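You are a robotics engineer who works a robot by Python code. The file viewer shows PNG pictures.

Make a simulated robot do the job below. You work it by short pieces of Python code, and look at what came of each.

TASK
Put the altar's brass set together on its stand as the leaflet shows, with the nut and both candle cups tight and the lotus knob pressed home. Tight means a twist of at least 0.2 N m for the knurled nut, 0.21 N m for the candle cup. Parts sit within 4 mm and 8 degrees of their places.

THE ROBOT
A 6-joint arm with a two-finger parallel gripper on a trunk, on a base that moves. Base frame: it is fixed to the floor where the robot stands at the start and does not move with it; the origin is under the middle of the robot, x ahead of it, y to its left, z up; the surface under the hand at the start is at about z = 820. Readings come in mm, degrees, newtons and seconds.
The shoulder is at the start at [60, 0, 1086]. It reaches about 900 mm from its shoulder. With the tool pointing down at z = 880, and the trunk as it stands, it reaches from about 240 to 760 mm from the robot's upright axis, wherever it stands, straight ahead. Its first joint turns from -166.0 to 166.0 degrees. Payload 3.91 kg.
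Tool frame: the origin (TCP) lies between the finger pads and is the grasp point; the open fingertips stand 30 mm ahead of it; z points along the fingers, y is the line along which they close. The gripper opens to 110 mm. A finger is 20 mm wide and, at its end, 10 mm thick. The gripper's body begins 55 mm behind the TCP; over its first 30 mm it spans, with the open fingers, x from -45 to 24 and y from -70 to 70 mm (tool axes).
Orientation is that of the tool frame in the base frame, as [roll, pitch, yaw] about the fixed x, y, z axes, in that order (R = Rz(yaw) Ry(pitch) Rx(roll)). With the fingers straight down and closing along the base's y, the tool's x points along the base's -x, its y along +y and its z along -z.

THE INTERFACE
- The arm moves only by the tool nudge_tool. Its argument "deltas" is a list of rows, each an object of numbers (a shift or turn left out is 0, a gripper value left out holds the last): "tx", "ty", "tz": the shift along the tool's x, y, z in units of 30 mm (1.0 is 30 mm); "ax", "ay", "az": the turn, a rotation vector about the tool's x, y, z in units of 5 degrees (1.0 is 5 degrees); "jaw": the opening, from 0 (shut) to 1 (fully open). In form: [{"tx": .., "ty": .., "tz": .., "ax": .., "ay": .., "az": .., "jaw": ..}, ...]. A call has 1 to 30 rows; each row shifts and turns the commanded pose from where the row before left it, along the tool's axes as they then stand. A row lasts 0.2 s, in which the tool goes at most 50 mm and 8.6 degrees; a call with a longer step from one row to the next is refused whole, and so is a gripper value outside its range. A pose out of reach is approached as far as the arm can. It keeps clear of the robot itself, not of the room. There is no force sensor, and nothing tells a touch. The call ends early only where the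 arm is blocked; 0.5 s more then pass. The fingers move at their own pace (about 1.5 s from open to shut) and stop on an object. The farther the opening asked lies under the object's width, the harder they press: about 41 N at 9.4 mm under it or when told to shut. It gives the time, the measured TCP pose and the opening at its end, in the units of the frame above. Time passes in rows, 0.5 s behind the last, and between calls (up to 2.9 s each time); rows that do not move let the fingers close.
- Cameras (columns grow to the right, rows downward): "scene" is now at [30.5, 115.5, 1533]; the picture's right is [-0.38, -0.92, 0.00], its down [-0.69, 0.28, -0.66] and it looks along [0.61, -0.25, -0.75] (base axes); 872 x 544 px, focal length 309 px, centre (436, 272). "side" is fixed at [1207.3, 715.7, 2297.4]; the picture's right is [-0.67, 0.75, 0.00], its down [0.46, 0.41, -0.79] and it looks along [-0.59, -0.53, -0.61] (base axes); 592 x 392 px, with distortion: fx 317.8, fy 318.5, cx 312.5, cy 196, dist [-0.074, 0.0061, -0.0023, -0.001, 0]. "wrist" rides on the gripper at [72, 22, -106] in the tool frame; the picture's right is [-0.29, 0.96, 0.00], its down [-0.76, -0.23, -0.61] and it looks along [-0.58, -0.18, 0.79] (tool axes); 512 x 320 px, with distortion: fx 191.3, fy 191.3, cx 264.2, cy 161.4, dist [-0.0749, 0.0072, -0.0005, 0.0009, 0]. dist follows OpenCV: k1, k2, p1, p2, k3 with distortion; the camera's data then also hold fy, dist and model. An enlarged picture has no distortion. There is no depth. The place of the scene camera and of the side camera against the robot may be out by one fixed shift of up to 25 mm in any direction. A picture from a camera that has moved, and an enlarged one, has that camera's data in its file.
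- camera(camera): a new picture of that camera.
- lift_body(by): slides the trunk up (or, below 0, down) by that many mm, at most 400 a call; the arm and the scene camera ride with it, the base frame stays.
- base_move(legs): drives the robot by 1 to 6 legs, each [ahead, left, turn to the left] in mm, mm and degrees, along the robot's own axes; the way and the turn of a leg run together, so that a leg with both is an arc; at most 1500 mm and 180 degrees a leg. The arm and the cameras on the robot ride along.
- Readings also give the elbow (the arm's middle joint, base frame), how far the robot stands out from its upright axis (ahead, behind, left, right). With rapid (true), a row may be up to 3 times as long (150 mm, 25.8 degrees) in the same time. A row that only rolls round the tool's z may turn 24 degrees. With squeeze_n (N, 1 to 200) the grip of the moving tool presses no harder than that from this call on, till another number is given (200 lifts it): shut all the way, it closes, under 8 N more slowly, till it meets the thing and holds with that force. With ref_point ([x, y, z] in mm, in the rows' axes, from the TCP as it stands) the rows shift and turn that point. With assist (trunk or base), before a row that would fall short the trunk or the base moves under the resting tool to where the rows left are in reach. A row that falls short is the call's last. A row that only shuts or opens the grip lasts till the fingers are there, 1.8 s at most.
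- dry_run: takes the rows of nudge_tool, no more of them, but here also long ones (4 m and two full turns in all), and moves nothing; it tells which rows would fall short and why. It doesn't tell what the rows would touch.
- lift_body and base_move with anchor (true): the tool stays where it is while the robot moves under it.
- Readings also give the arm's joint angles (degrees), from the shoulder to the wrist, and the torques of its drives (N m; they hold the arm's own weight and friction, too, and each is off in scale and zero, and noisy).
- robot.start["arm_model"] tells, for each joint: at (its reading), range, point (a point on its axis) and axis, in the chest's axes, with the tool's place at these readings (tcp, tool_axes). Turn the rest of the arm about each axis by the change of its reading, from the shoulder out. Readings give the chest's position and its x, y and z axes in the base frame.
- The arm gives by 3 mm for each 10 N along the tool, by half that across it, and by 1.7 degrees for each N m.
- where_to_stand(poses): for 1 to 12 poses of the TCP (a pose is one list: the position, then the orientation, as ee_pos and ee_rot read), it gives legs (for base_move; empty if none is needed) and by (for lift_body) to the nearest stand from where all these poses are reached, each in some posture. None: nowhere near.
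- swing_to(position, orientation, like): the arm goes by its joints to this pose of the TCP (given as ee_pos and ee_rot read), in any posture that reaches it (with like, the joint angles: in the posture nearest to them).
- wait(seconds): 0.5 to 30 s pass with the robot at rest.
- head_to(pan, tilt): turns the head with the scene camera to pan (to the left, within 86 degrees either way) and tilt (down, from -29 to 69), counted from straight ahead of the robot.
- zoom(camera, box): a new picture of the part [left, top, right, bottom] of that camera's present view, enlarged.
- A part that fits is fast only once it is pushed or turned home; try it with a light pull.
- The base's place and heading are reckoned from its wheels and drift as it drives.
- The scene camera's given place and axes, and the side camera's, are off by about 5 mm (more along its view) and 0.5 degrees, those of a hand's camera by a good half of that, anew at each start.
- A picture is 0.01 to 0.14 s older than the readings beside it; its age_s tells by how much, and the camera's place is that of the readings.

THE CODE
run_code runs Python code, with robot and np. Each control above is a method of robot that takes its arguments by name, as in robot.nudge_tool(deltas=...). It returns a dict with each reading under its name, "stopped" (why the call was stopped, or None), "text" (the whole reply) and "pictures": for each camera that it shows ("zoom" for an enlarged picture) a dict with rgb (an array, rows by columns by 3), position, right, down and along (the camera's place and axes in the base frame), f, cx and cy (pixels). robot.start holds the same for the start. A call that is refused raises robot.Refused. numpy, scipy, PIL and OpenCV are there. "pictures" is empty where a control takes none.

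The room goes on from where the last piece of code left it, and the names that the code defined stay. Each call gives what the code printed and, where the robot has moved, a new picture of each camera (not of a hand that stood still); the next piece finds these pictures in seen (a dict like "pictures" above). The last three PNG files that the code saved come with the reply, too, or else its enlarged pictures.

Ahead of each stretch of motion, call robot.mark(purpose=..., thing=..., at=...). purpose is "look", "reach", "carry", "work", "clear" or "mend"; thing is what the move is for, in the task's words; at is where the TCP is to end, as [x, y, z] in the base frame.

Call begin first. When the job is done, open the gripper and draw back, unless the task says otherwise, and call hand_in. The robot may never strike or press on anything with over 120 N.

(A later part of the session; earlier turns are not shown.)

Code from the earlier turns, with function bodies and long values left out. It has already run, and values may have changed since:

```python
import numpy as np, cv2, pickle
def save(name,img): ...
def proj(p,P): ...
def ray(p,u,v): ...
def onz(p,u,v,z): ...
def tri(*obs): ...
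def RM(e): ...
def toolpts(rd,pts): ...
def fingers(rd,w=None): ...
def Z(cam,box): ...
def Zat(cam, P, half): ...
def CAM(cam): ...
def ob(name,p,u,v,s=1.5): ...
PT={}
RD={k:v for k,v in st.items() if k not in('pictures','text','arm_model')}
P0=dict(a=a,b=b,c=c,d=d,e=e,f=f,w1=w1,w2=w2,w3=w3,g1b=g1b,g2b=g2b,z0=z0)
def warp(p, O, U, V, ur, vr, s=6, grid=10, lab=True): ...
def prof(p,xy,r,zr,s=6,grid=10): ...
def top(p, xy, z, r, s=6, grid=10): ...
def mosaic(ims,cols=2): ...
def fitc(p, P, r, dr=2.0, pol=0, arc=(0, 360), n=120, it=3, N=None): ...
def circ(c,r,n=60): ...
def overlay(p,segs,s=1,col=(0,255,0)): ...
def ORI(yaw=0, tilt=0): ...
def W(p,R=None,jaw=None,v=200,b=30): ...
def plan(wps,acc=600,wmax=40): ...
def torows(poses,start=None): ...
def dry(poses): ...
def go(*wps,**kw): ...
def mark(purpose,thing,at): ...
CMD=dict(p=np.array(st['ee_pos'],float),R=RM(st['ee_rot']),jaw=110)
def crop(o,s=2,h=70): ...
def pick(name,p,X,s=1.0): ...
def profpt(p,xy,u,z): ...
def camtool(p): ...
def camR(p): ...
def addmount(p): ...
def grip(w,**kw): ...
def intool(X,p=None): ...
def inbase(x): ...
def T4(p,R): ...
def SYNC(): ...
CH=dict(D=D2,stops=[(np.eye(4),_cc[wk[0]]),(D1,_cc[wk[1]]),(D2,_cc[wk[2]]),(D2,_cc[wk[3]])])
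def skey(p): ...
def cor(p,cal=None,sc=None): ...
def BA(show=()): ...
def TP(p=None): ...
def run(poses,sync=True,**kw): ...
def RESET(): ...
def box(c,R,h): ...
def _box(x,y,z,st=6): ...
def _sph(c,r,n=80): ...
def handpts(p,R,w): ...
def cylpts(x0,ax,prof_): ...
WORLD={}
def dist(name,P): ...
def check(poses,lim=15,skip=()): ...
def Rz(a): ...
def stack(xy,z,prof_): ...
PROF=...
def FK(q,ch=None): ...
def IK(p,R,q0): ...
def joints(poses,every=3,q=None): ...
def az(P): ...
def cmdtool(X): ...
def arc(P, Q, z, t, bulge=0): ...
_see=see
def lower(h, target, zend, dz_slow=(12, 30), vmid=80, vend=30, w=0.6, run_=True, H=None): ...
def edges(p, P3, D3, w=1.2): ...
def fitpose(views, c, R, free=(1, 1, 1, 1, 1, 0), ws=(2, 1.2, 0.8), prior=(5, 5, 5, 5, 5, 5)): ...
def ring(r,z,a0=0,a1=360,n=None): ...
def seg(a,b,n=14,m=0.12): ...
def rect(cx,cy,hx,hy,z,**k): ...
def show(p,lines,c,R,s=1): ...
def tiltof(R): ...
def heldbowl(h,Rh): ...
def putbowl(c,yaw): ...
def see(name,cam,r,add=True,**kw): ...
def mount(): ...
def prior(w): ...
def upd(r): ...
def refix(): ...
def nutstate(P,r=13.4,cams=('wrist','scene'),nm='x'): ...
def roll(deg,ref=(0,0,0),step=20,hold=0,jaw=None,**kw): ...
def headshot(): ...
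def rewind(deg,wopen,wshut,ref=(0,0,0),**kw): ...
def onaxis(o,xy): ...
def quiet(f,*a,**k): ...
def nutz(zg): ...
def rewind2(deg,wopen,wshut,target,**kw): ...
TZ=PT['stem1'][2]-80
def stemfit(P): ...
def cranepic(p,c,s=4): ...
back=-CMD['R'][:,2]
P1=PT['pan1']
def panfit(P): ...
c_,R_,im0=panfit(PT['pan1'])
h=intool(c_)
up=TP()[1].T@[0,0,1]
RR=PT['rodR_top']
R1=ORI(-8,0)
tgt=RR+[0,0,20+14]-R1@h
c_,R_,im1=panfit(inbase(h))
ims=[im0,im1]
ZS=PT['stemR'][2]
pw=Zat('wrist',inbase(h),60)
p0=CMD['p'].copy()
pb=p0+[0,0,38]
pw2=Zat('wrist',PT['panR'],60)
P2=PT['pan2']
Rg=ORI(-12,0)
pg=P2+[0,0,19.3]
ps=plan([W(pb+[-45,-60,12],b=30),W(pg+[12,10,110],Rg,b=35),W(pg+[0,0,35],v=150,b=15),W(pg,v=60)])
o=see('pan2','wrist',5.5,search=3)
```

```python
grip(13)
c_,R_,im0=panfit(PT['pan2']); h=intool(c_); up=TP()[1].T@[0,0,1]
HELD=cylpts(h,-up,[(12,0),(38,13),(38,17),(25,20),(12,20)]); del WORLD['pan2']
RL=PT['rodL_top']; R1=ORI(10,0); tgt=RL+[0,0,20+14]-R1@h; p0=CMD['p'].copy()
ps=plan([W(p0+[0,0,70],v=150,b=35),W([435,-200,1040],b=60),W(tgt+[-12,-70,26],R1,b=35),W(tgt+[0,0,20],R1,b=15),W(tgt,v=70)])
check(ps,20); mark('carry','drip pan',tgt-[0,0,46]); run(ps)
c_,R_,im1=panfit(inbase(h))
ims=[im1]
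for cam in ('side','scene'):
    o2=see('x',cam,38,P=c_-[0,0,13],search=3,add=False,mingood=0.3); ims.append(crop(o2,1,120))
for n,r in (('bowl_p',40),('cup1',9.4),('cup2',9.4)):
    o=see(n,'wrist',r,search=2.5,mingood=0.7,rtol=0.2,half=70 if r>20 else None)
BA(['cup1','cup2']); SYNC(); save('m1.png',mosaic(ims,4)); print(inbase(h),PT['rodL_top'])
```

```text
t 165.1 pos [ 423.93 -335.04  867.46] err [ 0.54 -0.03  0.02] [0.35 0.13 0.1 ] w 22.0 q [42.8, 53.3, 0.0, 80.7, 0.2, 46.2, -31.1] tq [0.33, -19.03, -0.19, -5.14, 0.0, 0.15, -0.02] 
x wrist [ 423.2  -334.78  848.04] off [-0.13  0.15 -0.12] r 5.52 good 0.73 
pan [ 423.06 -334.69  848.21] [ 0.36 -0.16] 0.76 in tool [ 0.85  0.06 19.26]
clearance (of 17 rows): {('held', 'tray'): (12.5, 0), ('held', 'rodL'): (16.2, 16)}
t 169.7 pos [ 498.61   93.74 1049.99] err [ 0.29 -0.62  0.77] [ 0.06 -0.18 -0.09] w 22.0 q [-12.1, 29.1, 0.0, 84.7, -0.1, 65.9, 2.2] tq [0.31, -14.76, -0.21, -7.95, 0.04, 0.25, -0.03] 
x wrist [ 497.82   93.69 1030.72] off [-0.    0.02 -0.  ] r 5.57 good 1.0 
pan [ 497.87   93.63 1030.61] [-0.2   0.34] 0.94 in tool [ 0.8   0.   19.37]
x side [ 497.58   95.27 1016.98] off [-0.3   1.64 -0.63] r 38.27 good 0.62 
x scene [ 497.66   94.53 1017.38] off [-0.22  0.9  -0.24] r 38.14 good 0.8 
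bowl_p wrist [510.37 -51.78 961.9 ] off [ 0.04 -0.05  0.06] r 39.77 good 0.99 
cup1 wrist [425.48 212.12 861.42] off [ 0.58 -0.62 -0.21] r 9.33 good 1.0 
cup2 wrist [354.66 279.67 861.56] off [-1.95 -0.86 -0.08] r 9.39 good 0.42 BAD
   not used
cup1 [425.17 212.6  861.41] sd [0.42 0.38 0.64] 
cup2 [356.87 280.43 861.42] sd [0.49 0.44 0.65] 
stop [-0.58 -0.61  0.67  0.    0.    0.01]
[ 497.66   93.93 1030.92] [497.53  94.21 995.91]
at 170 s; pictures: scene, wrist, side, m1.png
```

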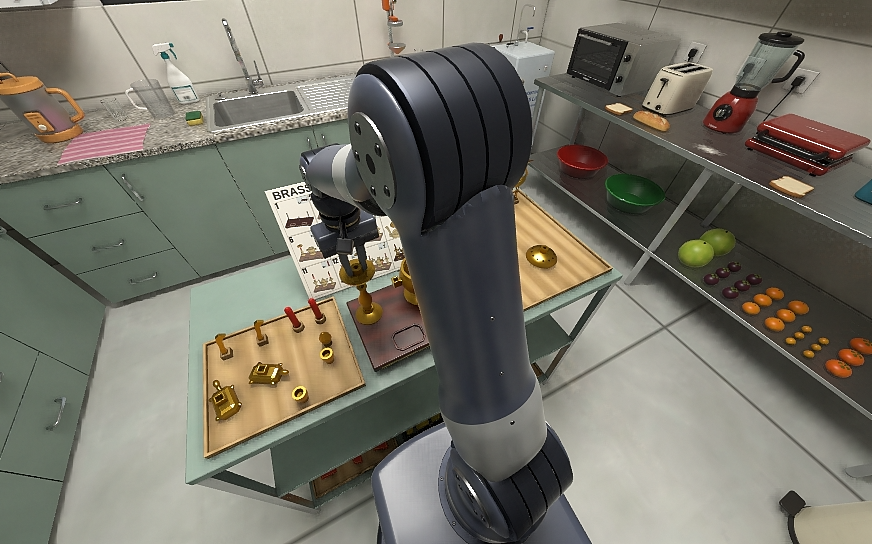

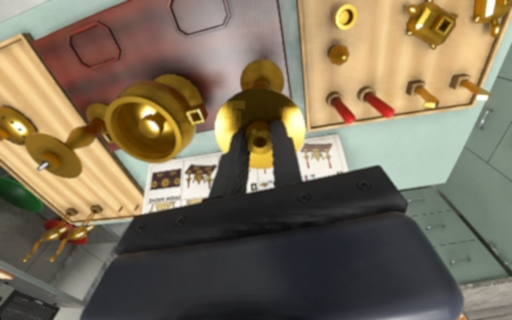

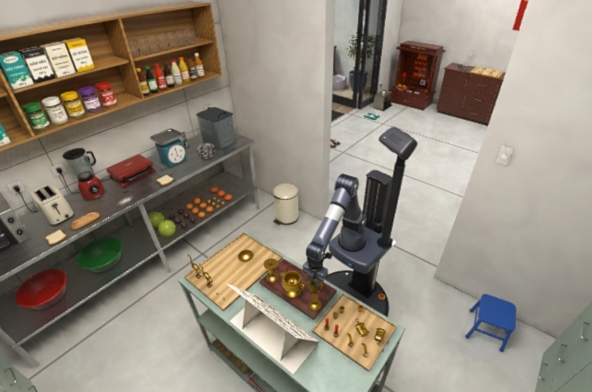

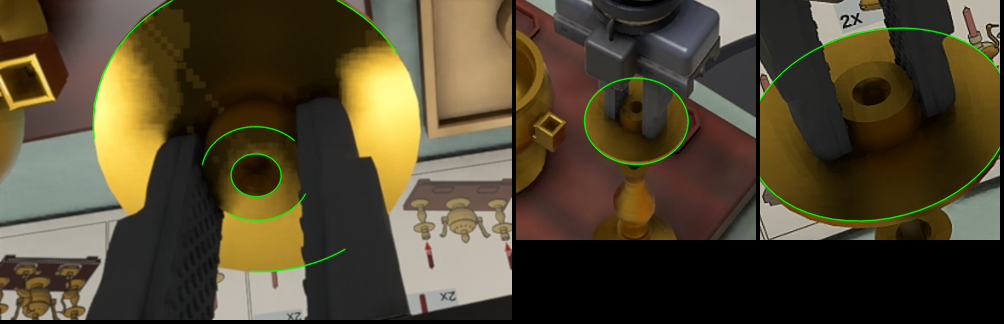

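```python
ps=lower(h,PT['rodL_top']+[0,-0.2,0],ZS+20-1.0,dz_slow=(9,24),w=0.8)
o=_see('x','wrist',12,P=inbase(h),search=2,add=False,arc=(130,250)); print(intool(o['near']),h)
assert np.linalg.norm(intool(o['near'])-h)<2
HELD=None; WORLD['panL']=stack(PT['rodL_top'],ZS,PROF['pan'])
p0=CMD['p'].copy(); pb=p0+[0,0,38]
mark('clear','drip pan',pb); grip(42); go(W(pb,v=120))
PT['panL']=np.array([*PT['rodL_top'][:2],ZS+20]); o=see('panL','wrist',5.5,search=2.5); o=see('panL','scene',12,search=2.5); o=see('rodL_top','wrist',2,search=2)
pw2=Zat('wrist',PT['panL'],60)
P0['left_w1']=Zat('wrist',[450,210,850],42); P0['left_w2']=Zat('wrist',[540,385,870],42); P0['left_w3']=Zat('wrist',[430,390,850],45);P0['left_w4']=Zat('wrist',[544,238,880],42)
C1=PT['cup1']; Rg=ORI(10,0); pg=C1+[0,0,12]
ps=plan([W(pb+[-35,60,8],b=30),W(pg+[3,-3,110],Rg,b=35),W(pg+[0,0,35],None,44,v=150,b=15),W(pg,v=60)])
check(ps,20); mark('reach','candle cup',pg); run(ps)
o=see('cup1','wrist',9.4,search=3); print(intool(o['near'])); save('m1.png',mosaic([pw2['rgb'],o['p']['rgb'],prof(P0['left_w1'],C1,20,(815,880),5,5)],3))
```

```text
shift [-0.09  0.04  0.  ] down 46.54829261040379
clearance (of 7 rows): {('held', 'rodL'): (7.2, 6), ('finger', 'rodL'): (6.4, 4), ('held', 'stemL'): (-0.3, 6)}
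t 171.3 pos [ 498.48   93.34 1002.64] err [ 0.28 -0.93 -0.04] [ 0.06 -0.17 -0.11] w 22.0 q [-12.0, 33.2, 0.0, 87.8, 0.0, 58.8, 2.1] tq [0.83, -14.73, -0.63, -6.24, -0.04, 0.03, 0.0] 
x wrist [497.79  93.26 983.44] off [ 0.09 -0.01  0.06] r 12.13 good 0.93 
[ 0.76  0.03 19.2 ] [ 0.85  0.06 19.26]
t 172.0 pos [ 499.37   93.08 1002.36] err [ 1.17 -1.19 -0.31] [-0.03 -0.12 -0.02] w 42.1 q [-12.0, 33.3, 0.0, 87.7, -0.1, 58.8, 2.1] tq [-0.25, -15.61, -0.29, -6.22, -0.08, 0.17, 0.06] 
t 173.0 pos [ 498.16   91.82 1039.41] err [-0.04 -2.45 -1.27] [-0.02 -0.23 -0.09] w 42.1 q [-11.8, 29.9, 0.0, 85.5, 0.0, 64.3, 1.9] tq [0.45, -14.19, -0.25, -6.98, -0.09, 0.27, 0.02] 
panL wrist [497.45  93.16 984.46] off [-0.08 -1.05  0.04] r 5.51 good 0.85 
panL scene [497.26  94.02 984.19] off [-0.26 -0.19 -0.23] r 11.99 good 0.82 
rodL_top wrist [497.53  93.55 995.97] off [ 0.01 -0.67  0.05] r 1.98 good 1.0 
clearance (of 11 rows): {('finger', 'rodL'): (17.6, 0), ('finger', 'cup1'): (6.8, 9), ('finger', 'tray'): (16.6, 10)}
t 175.6 pos [424.47 211.71 872.89] err [-0.7  -0.89 -0.52] [-0.17 -0.14 -0.08] w 43.8 q [-30.2, 45.5, 0.0, 96.8, -0.3, 37.5, 20.6] tq [0.33, -16.42, -0.14, -4.69, -0.04, 0.07, -0.01] 
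cup1 wrist [424.94 212.   861.32] off [-0.23 -0.6  -0.09] r 9.29 good 0.92 
[-0.49  0.24 11.57]
at 176 s; pictures: scene, wrist, side, m1.png
```

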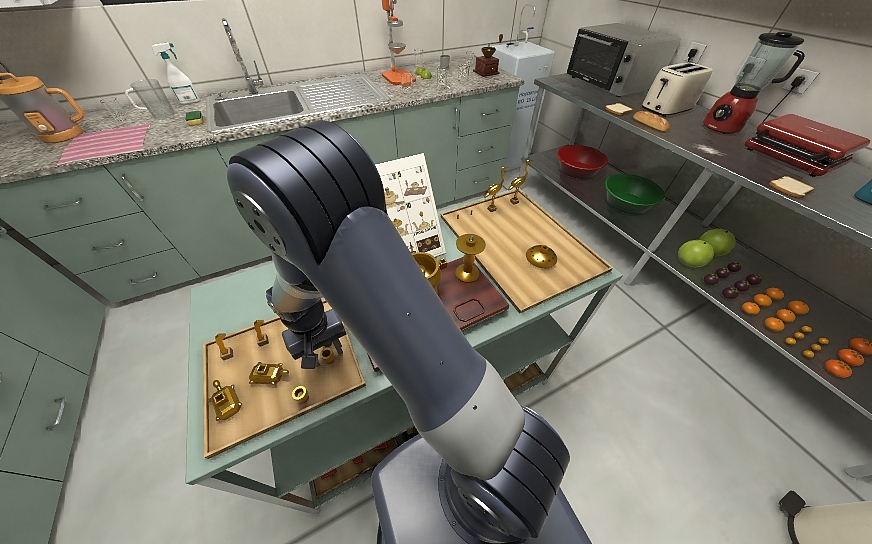

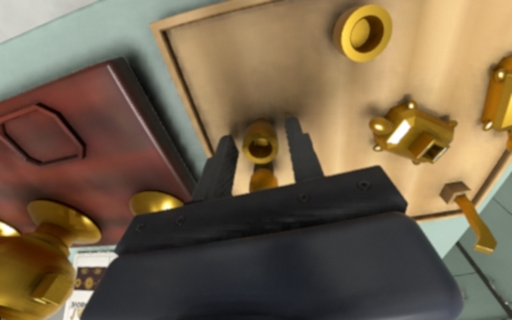

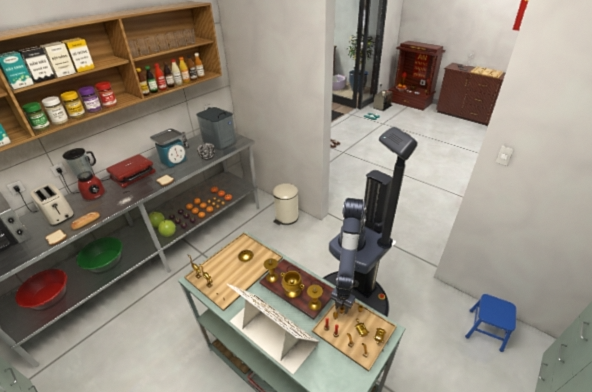

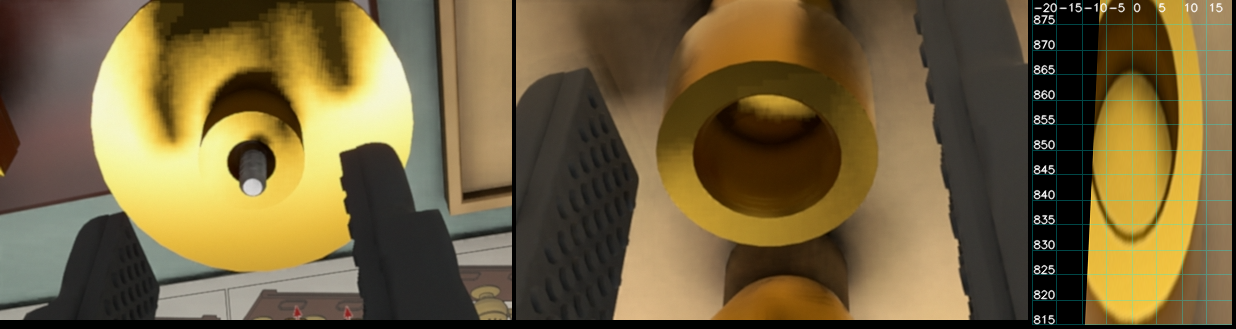

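```python
o=see('cup2','wrist',9.3,search=3); P0['tu1_w']=Zat('wrist',PT['tu1']-[0,0,15],55)
def cupfit(P,show_=False):
    o=quiet(_see,'x','wrist',9.3,P=P,search=3,add=False,mingood=0.3); P=o['near']; pw=o['p']
    y=np.degrees(np.arctan2(-TP()[1][1,0],-TP()[1][0,0]))
    L=[ring(9.3,0),ring(14,0,y+110,y+250),ring(14,0,y-70,y+50)]
    c,R,g=fitpose([(pw,L)],P,np.eye(3),ws=(1.2,0.8,0.6),prior=(2,2,1.5,2,2,1)); print('cup',c,tiltof(R)[0],g,'in tool',intool(c)); return c,R,show(pw,L,c,R)
grip(17)
c_,R_,im0=cupfit(PT['cup1']); h=intool(c_); up=TP()[1].T@[0,0,1]
HELD=cylpts(h,-up,[(14,0),(14,20),(10,33.4)]); del WORLD['cup1']
RL=PT['rodL_top']; R1=ORI(az(RL)+164,0); tgt=RL+[0,0,33.4+12]-R1@h; p0=CMD['p'].copy()
ps=plan([W(p0+[0,0,50],v=120,b=20),W([435,195,1000],ORI(70,0),b=50),W(tgt+[-22,40,25],ORI(150,0),b=35),W(tgt+[0,0,15],R1,b=12),W(tgt,v=60)])
check(ps,20); joints(ps,0); mark('carry','candle cup',tgt-[0,0,20]); run(ps)
c_,R_,im1=cupfit(inbase(h))
ims=[im0,im1]
ob('held5',Zat('wrist',c_,42),*proj(cor(Zat('wrist',c_,42)),c_),0.7)
for cam in ('side','scene'):
    o2=see('held5',cam,9.3,P=c_,search=3,mingood=0.7); ims.append(crop(o2,1,100))
o=see('panL38','wrist',38,P=PT['panL']-[0,0,13],half=65,search=3,add=False,mingood=0.3); ims.append(overlay(o['p'],[circ(o['c'],o['r'])]))
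if o['good']>0.4: ob('panL',o['p'],*proj(cor(o['p']),o['c']+[0,0,13]),1.0)
for n,r in (('bowl_p',40),('cup2',9.3)):
    o=see(n,'wrist',r,search=2.5,mingood=0.7,rtol=0.2,half=70 if r>20 else None)
BA(['held5','rodL_top','panL']); SYNC(); save('m1.png',mosaic(ims,3)); print(inbase(h),PT['rodL_top'])
```

```text
cup2 wrist [356.74 279.87 861.16] off [-0.12 -0.55 -0.26] r 9.38 good 1.0 
t 176.3 pos [424.75 211.66 873.16] err [-0.33 -0.82 -0.15] [-0.2  -0.07 -0.1 ] w 27.0 q [-30.2, 45.5, 0.0, 96.7, -0.4, 37.7, 20.6] tq [0.13, -16.46, -0.34, -4.44, -0.11, 0.19, 0.07] 
cup [424.65 211.4  862.2 ] [ 0.69 -0.39] 0.94 in tool [ 0.15 -0.19 10.96]
clearance (of 25 rows): {('held', 'knob'): (18.4, 0), ('held', 'tray'): (13.4, 0), ('held', 'rodL'): (13.6, 24)}
min [ -30.   26.   84.    0.   39. -164.] max [-12.  44.  96.   0.  69.  20.] step [2. 3. 1. 0. 3. 9.]
t 181.9 pos [ 498.46   94.57 1054.29] err [1.09 0.54 2.01] [-0.24 -0.26 -0.05] w 27.0 q [-12.3, 28.9, 0.0, 84.3, -0.3, 66.6, -163.7] tq [-0.18, -15.14, -0.44, -6.83, -0.06, 0.19, 0.11] 
cup [ 498.63   94.76 1043.25] [-1.23  0.95] 0.86 in tool [ 0.1  -0.24 11.04]
held5 side [ 502.13   93.52 1041.87] off [ 3.5  -1.24 -1.38] r 10.03 good 0.6 BAD
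   not used
held5 scene [ 498.25   95.33 1042.85] off [-0.38  0.57 -0.4 ] r 9.37 good 1.0 
panL38 wrist [497.29  93.43 971.39] off [-0.24 -0.79 -0.03] r 37.98 good 0.8 
bowl_p wrist [509.77 -52.35 962.33] off [-0.56 -0.64  0.54] r 39.95 good 0.98 
cup2 wrist [356.19 280.44 861.92] off [-0.68  0.02  0.5 ] r 9.18 good 0.69 BAD
   not used
rodL_top [497.49  94.05 995.89] sd [0.27 0.24 0.4 ] 
panL [497.6   93.66 983.98] sd [0.3  0.26 0.66] 
held5 [ 498.65   95.13 1042.41] sd [0.49 0.35 0.82] 
stop [-0.09 -0.6  -1.12  0.06 -0.06 -0.01]
[ 498.96   94.95 1042.96] [497.49  94.05 995.89]
at 182 s; pictures: scene, wrist, side, m1.png
```

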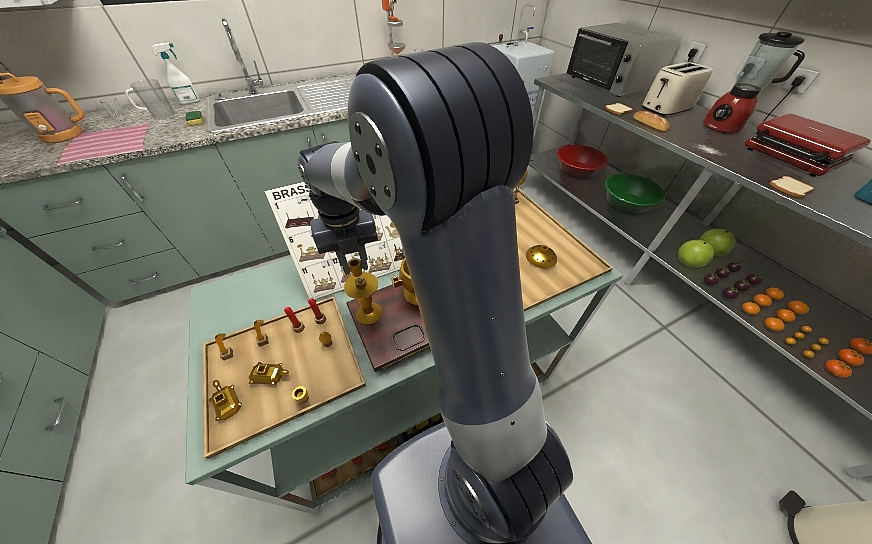

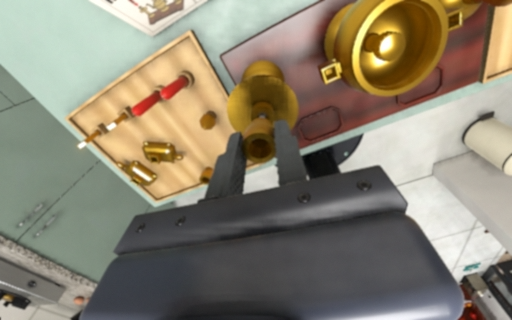

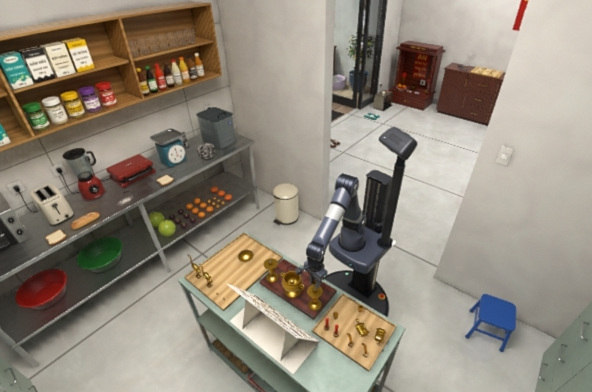

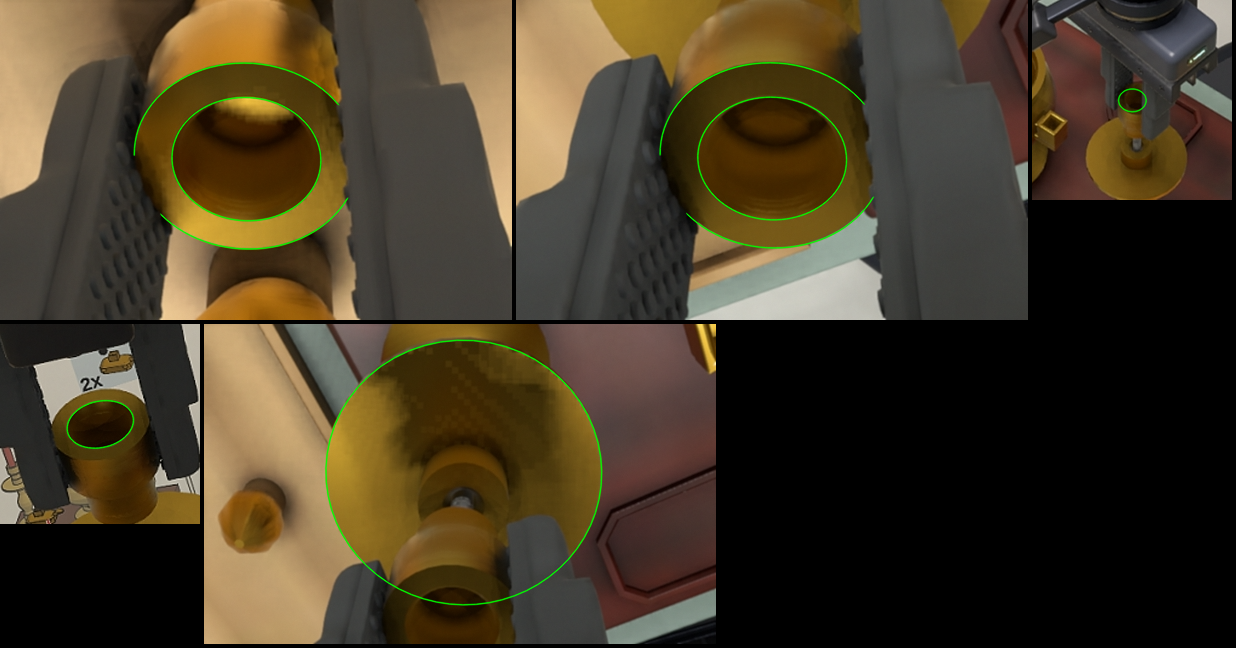

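```python
h=np.array([0.1,0,11.4])
ps=lower(h,PT['rodL_top'],986.0+33.4,dz_slow=(9,24),w=0.8,H=PT['held5'],vend=15)
c_,R_,im1=cupfit(inbase(h))
o2=see('x','scene',9.3,P=c_,search=3,add=False); print(onaxis(o2,PT['rodL_top']))
save('m1.png',mosaic([im1,crop(o2,1,160)],3))
```

```text
shift [-0.94 -0.86  0.  ] down 21.587747253081034
clearance (of 6 rows): {('held', 'rodL'): (6.2, 5), ('held', 'panL'): (2.0, 5)}
t 183.4 pos [ 497.16   94.6  1032.52] err [0.65 1.44 1.72] [-0.16 -0.32 -0.07] w 27.0 q [-12.1, 30.3, 0.0, 86.3, -0.1, 63.1, -163.9] tq [1.68, -12.62, -0.66, -6.03, -0.55, 0.07, -0.01] 
cup [ 497.52   94.58 1021.49] [-1.23  0.09] 0.85 in tool [ 0.3  -0.03 11.03]
x scene [ 497.57   94.26 1021.55] off [ 0.05 -0.32  0.06] r 9.35 good 0.98 
[ 497.49   94.27 1021.63]
at 183 s; pictures: scene, wrist, side, m1.png
```

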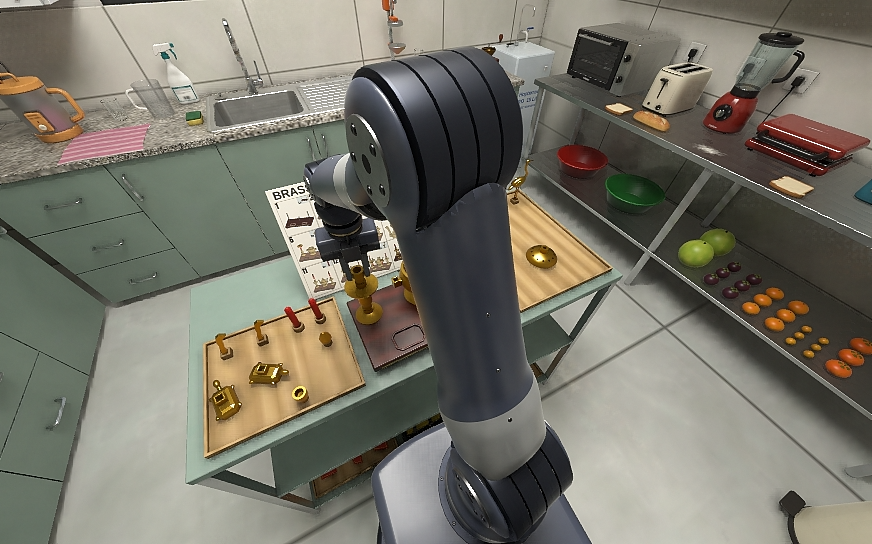

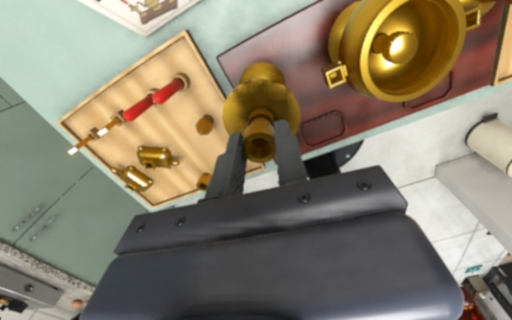

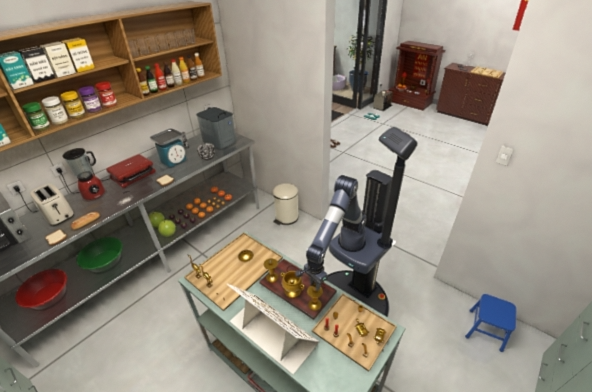

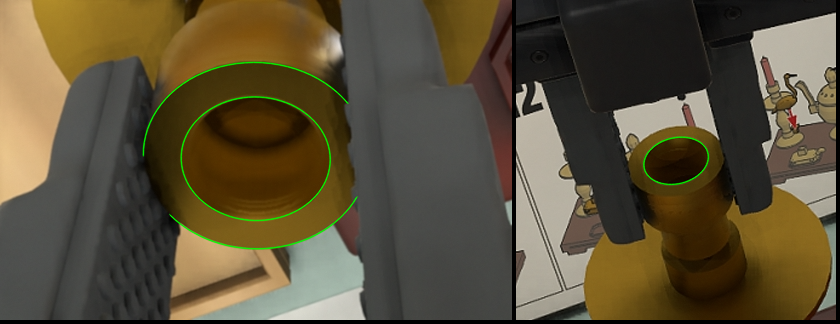

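```python
def cupz(rod,zg):
    P=np.array([*PT[rod][:2],zg]); out=[]
    o2=quiet(_see,'x','scene',9.3,P=P,search=3,add=False); 
    c_,R_,im=quiet(cupfit,P)
    print('cup top: scene',onaxis(o2,P).round(2),o2['good'],o2['r'],'wrist',c_,'in tool',intool(c_)); return im
def stroke(deg,shift=(0,0,0),**kw):
    # a small shift first, then a pure roll
    n=int(np.ceil(abs(deg)/20))+1; w=np.ones(n); w[0]=w[-1]=0.5; a=deg*w/w.sum(); t=CMD['R'].T@np.array(shift,float)/30
    rows=([dict(tx=float(t[0]),ty=float(t[1]),tz=float(t[2]))] if np.any(shift) else [])+[dict(az=float(x/5)) for x in a]
    r=robot.nudge_tool(deltas=rows,**kw); p=CMD['p']+shift; R1=CMD['R']@Rz(deg)
    CH['D']=CH['D']@np.linalg.inv(T4(CMD['p'],CMD['R']))@T4(p,R1); CMD.update(p=p,R=R1); upd(r)
    if r['stopped']: print(r['text']); raise RuntimeError('stopped')
mark('work','candle cup',CMD['p'])
stroke(330,shift=(0.5,0.8,-1.0),squeeze_n=24); im=cupz('rodL_top',1020.5); save('m1.png',im)
```

```text
t 187.6 pos [ 496.76   94.97 1031.93] err [-0.26  1.01  2.13] [0.   0.11 0.25] w 26.8 q [-12.0, 30.6, 0.0, 86.0, 0.1, 63.4, 165.6] tq [0.13, -13.26, -0.11, -5.12, -0.06, 0.27, 0.05] 
cup top: scene [ 497.49   94.16 1020.8 ] 0.78 9.33 wrist [ 497.06   95.16 1021.34] in tool [ 0.38 -0.03 10.6 ]
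at 188 s; pictures: scene, wrist, side, m1.png
```

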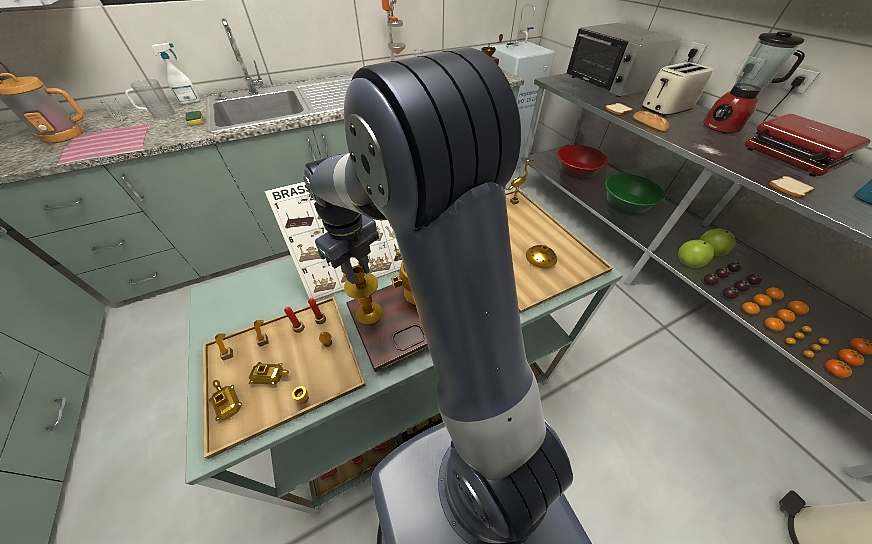

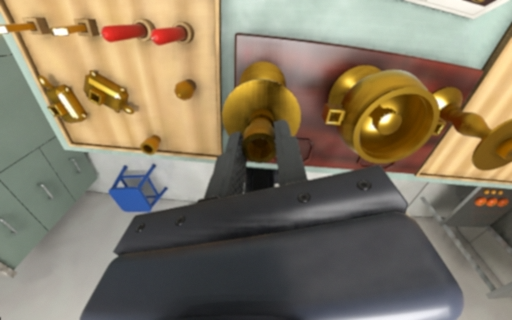

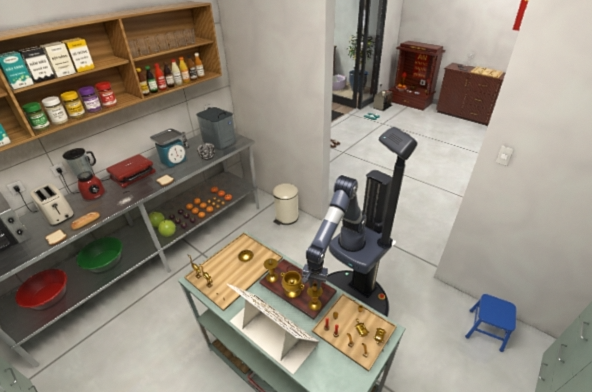

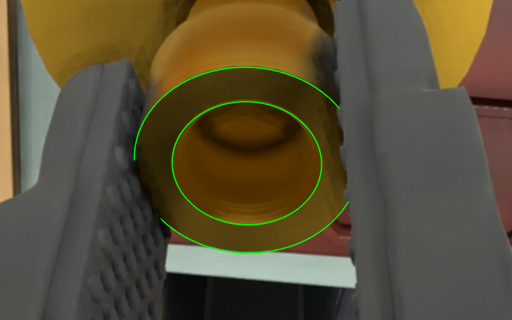

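```python
def cupz(rod,zg):
    P=np.array([*PT[rod][:2],zg])
    o2=quiet(_see,'x','scene',9.3,P=P,search=3,add=False); c_,R_,im=quiet(cupfit,P)
    zs=onaxis(o2,P); ok=o2['good']>0.6 and abs(o2['r']-9.35)<0.2
    print('cup top: scene',zs.round(2),o2['good'],o2['r'],'wrist',c_,'in tool',intool(c_)); return zs[2] if ok else None
zc=1020.8
for k in range(3):
    rewind2(330,38,17,[497.3,94.2,zc+10.0]); stroke(330); z=cupz('rodL_top',zc-0.9)
    dz=None if z is None else zc-z; zc=zc-0.9 if z is None else z
    if RD['joint torques'][6]>0.17 or (dz is not None and dz<0.55): break
print(zc)
z2=Zat('scene',[*PT['rodL_top'][:2],990],30); save('m1.png',z2['rgb'])
```

```text
t 192.5 pos [ 496.95   94.39 1029.68] err [-0.35  0.19 -1.12] [ 0.09 -0.09  0.2 ] w 27.3 q [-12.0, 30.6, 0.0, 86.3, 0.1, 62.9, -164.5] tq [-0.29, -15.44, -0.22, -6.56, 0.18, 0.37, 0.01] 
t 196.5 pos [ 498.48   94.46 1029.31] err [ 1.18  0.26 -1.49] [0.06 0.08 0.08] w 27.3 q [-12.0, 30.8, 0.0, 86.1, 0.1, 63.0, 165.7] tq [0.61, -16.93, -0.36, -8.66, -0.37, -0.34, 0.04] 
cup top: scene [ 497.49   94.16 1019.99] 0.78 9.33 wrist [ 497.99   94.37 1020.16] in tool [-0.48 -0.12  9.16]
t 201.4 pos [ 498.41   94.23 1029.6 ] err [ 1.11  0.03 -0.4 ] [0.19 0.03 0.17] w 27.3 q [-11.9, 30.8, 0.0, 86.1, 0.3, 63.0, -164.5] tq [-0.04, -14.14, -0.31, -5.43, 0.13, 0.48, -0.06] 
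t 205.4 pos [ 498.19   94.48 1029.21] err [ 0.89  0.28 -0.78] [ 0.08  0.02 -0.23] w 27.3 q [-12.0, 30.8, 0.0, 86.2, 0.1, 62.9, 166.1] tq [0.84, -15.94, -0.32, -5.88, -0.43, 0.51, 0.11] 
cup top: scene [ 497.48   94.   1019.17] 0.78 9.32 wrist [ 497.63   94.42 1019.68] in tool [-0.54 -0.17  9.53]
t 210.3 pos [ 496.99   94.5  1028.57] err [-0.31  0.3  -0.6 ] [0.06 0.13 0.27] w 27.2 q [-12.0, 30.8, 0.0, 86.3, 0.2, 63.0, -164.5] tq [-0.55, -14.81, -0.43, -8.01, -0.01, -0.32, 0.13] 
t 214.3 pos [ 497.39   93.52 1027.81] err [ 0.09 -0.68 -1.36] [-0.08  0.34  0.12] w 27.2 q [-12.0, 31.0, 0.0, 86.1, 0.0, 63.2, 165.8] tq [-0.82, -16.28, -0.16, -8.84, 0.23, -0.24, 0.08] 
cup top: scene [ 497.49   94.07 1018.11] 0.79 9.34 wrist [ 497.67   93.93 1018.11] in tool [ 0.49 -0.23  9.7 ]
1018.1133140618535
at 214 s; pictures: scene, wrist, side, m1.png
```

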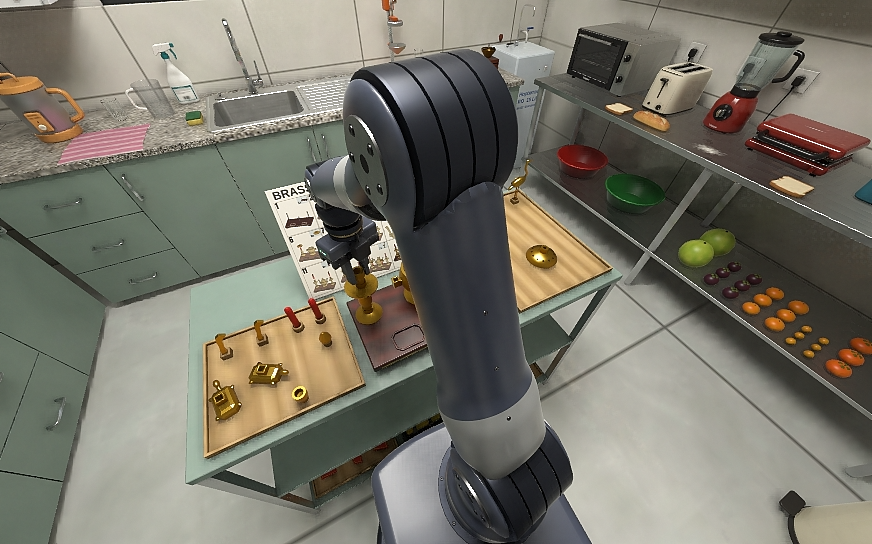

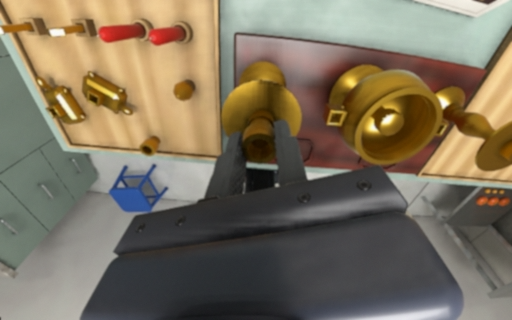

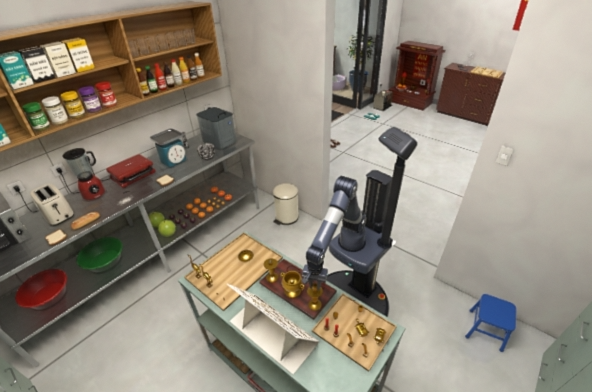

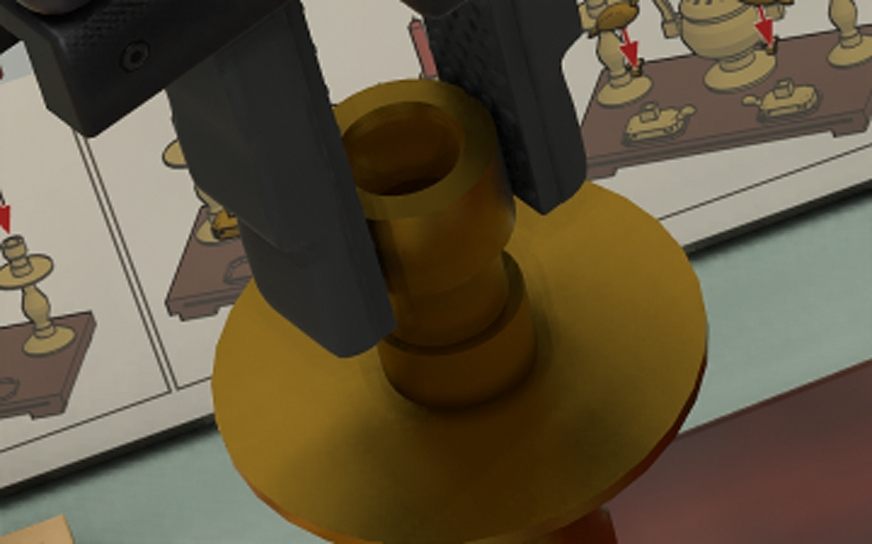

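```python
rewind2(330,38,17,[497.3,94.2,zc+10.5]); stroke(160); z=cupz('rodL_top',zc-0.4)
```

```text
t 219.2 pos [ 497.09   94.07 1028.85] err [-0.21 -0.13  0.24] [ 0.18 -0.04  0.36] w 27.2 q [-11.9, 30.8, 0.0, 86.3, 0.3, 62.8, -164.7] tq [0.61, -13.96, -0.16, -6.92, -0.22, -0.08, 0.07] 
t 221.4 pos [ 497.68   94.92 1028.12] err [ 0.38  0.72 -0.49] [-0.08  0.36  0.39] w 27.2 q [-12.1, 31.1, 0.0, 85.9, 0.0, 63.3, -4.4] tq [-0.26, -14.8, 0.03, -7.74, 0.17, -0.16, 0.3] 
cup top: scene [ 497.49   94.22 1017.82] 0.83 9.34 wrist [ 497.94   94.75 1017.37] in tool [-0.26 -0.24 10.76]
at 221 s; pictures: scene, wrist, side, 564_zoom.png, 565_zoom.png
```

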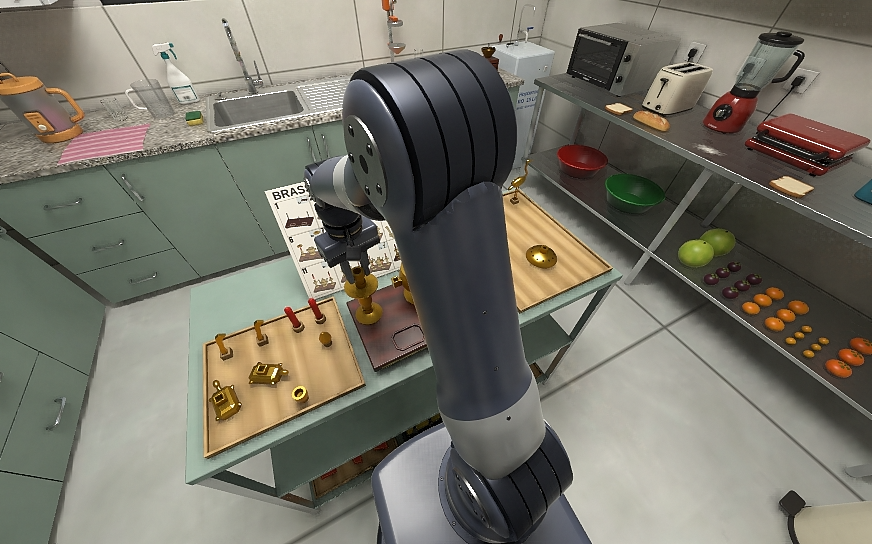

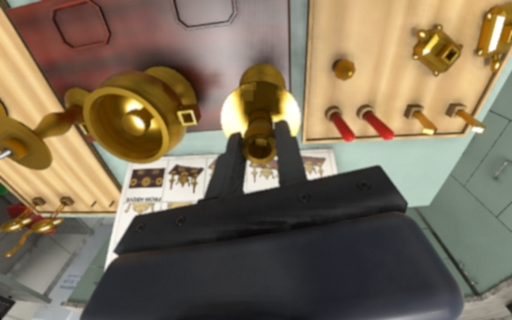

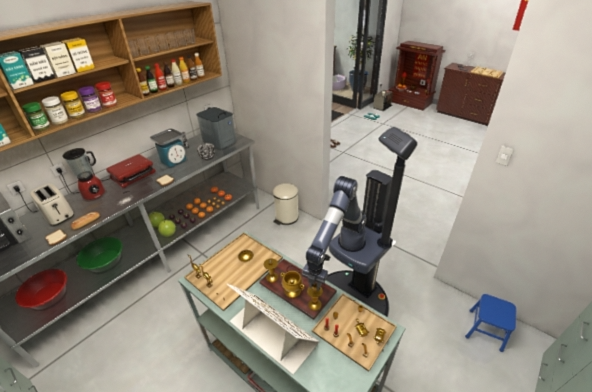

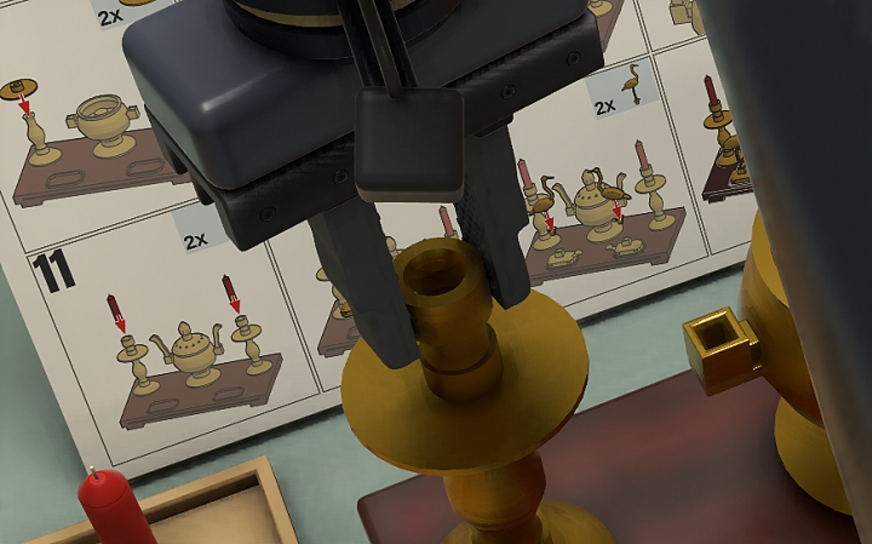

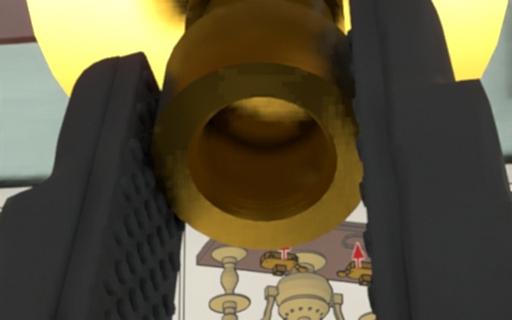

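```python
def snug(deg,w=16):
    r=robot.nudge_tool(deltas=[dict(jaw=w/110)]+[dict(az=deg/15)]*3,squeeze_n=200)
    CH['D']=CH['D']@T4([0,0,0],Rz(deg)); CMD.update(R=CMD['R']@Rz(deg),jaw=w); upd(r)
snug(8); z=cupz('rodL_top',1017.8); save('m1.png',np.zeros((8,8,3),np.uint8))
```

```text
t 222.8 pos [ 497.2    93.89 1028.45] err [-0.1  -0.31 -0.17] [-0.01  0.04  0.6 ] w 26.8 q [-12.1, 30.9, 0.0, 86.2, 0.0, 62.9, 3.2] tq [-0.2, -14.84, -0.26, -8.4, 0.24, -0.28, 0.35] 
cup top: scene [ 497.49   94.22 1017.77] 0.97 9.34 wrist [ 497.29   93.79 1018.  ] in tool [-0.08 -0.12 10.44]
at 223 s; pictures: scene, wrist, side, m1.png
```

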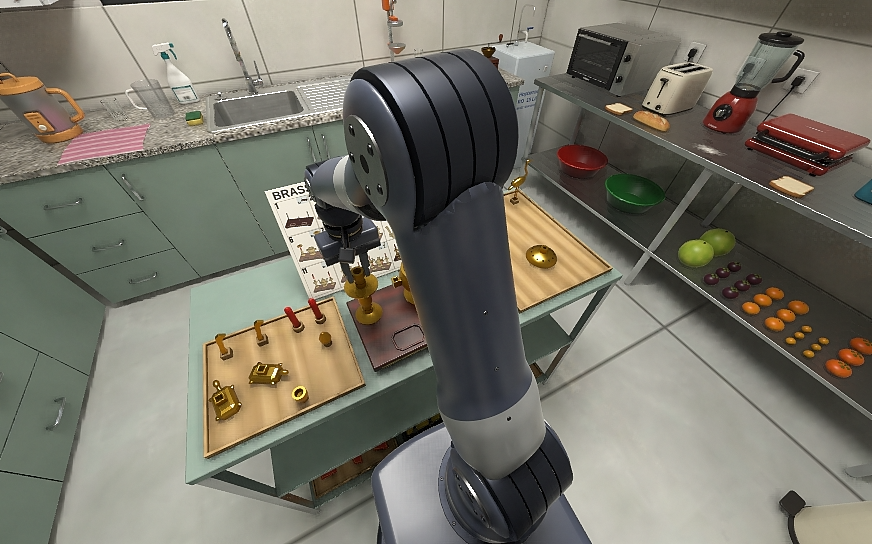

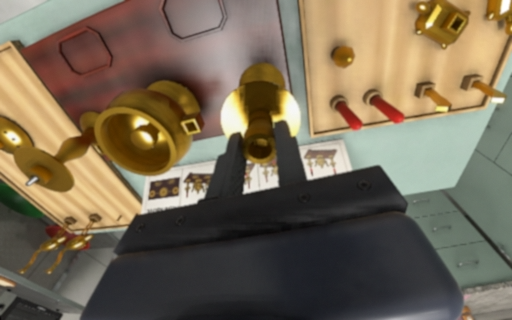

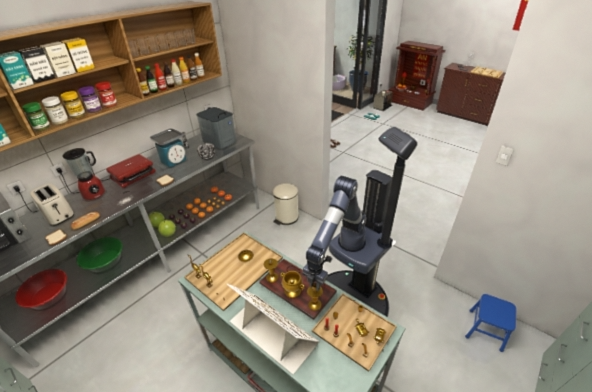

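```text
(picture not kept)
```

```python
snug(15); z=cupz('rodL_top',1017.8); save('m1.png',np.zeros((8,8,3),np.uint8))
```

```text
t 224.0 pos [ 497.42   93.64 1028.45] err [ 0.12 -0.56 -0.16] [0.04 0.13 0.38] w 26.8 q [-12.0, 31.0, 0.0, 86.1, 0.1, 63.0, 18.5] tq [-0.22, -13.9, -0.34, -7.44, 0.15, -0.32, 0.38] 
cup top: scene [ 497.49   94.16 1017.77] 0.94 9.34 wrist [ 497.53   93.51 1017.88] in tool [-0.14 -0.12 10.57]
at 224 s; pictures: scene, wrist, side, m1.png
```

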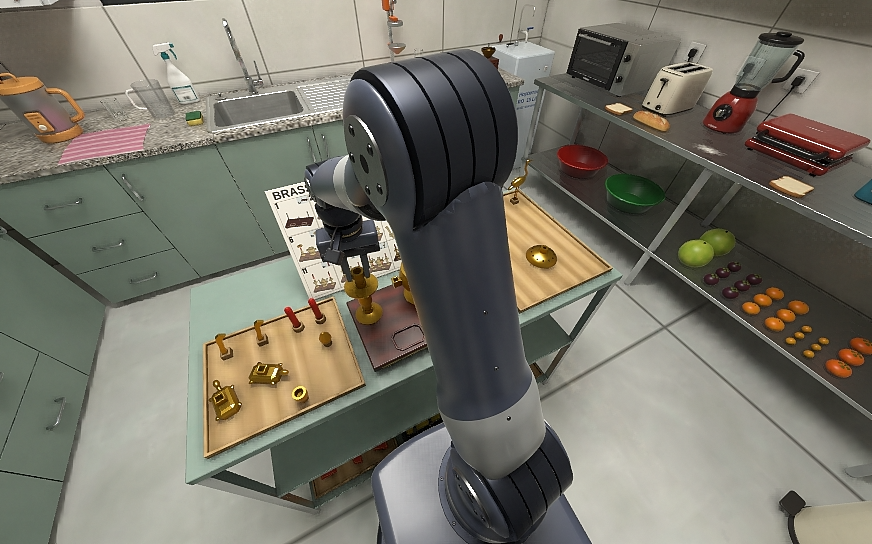

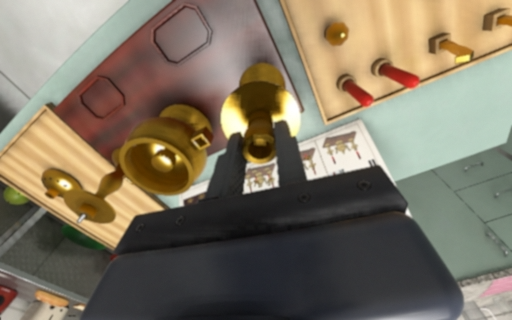

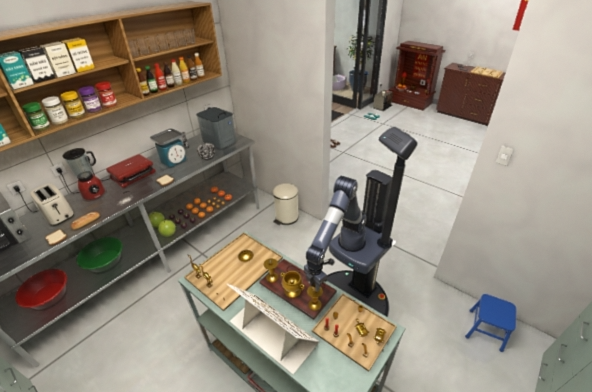

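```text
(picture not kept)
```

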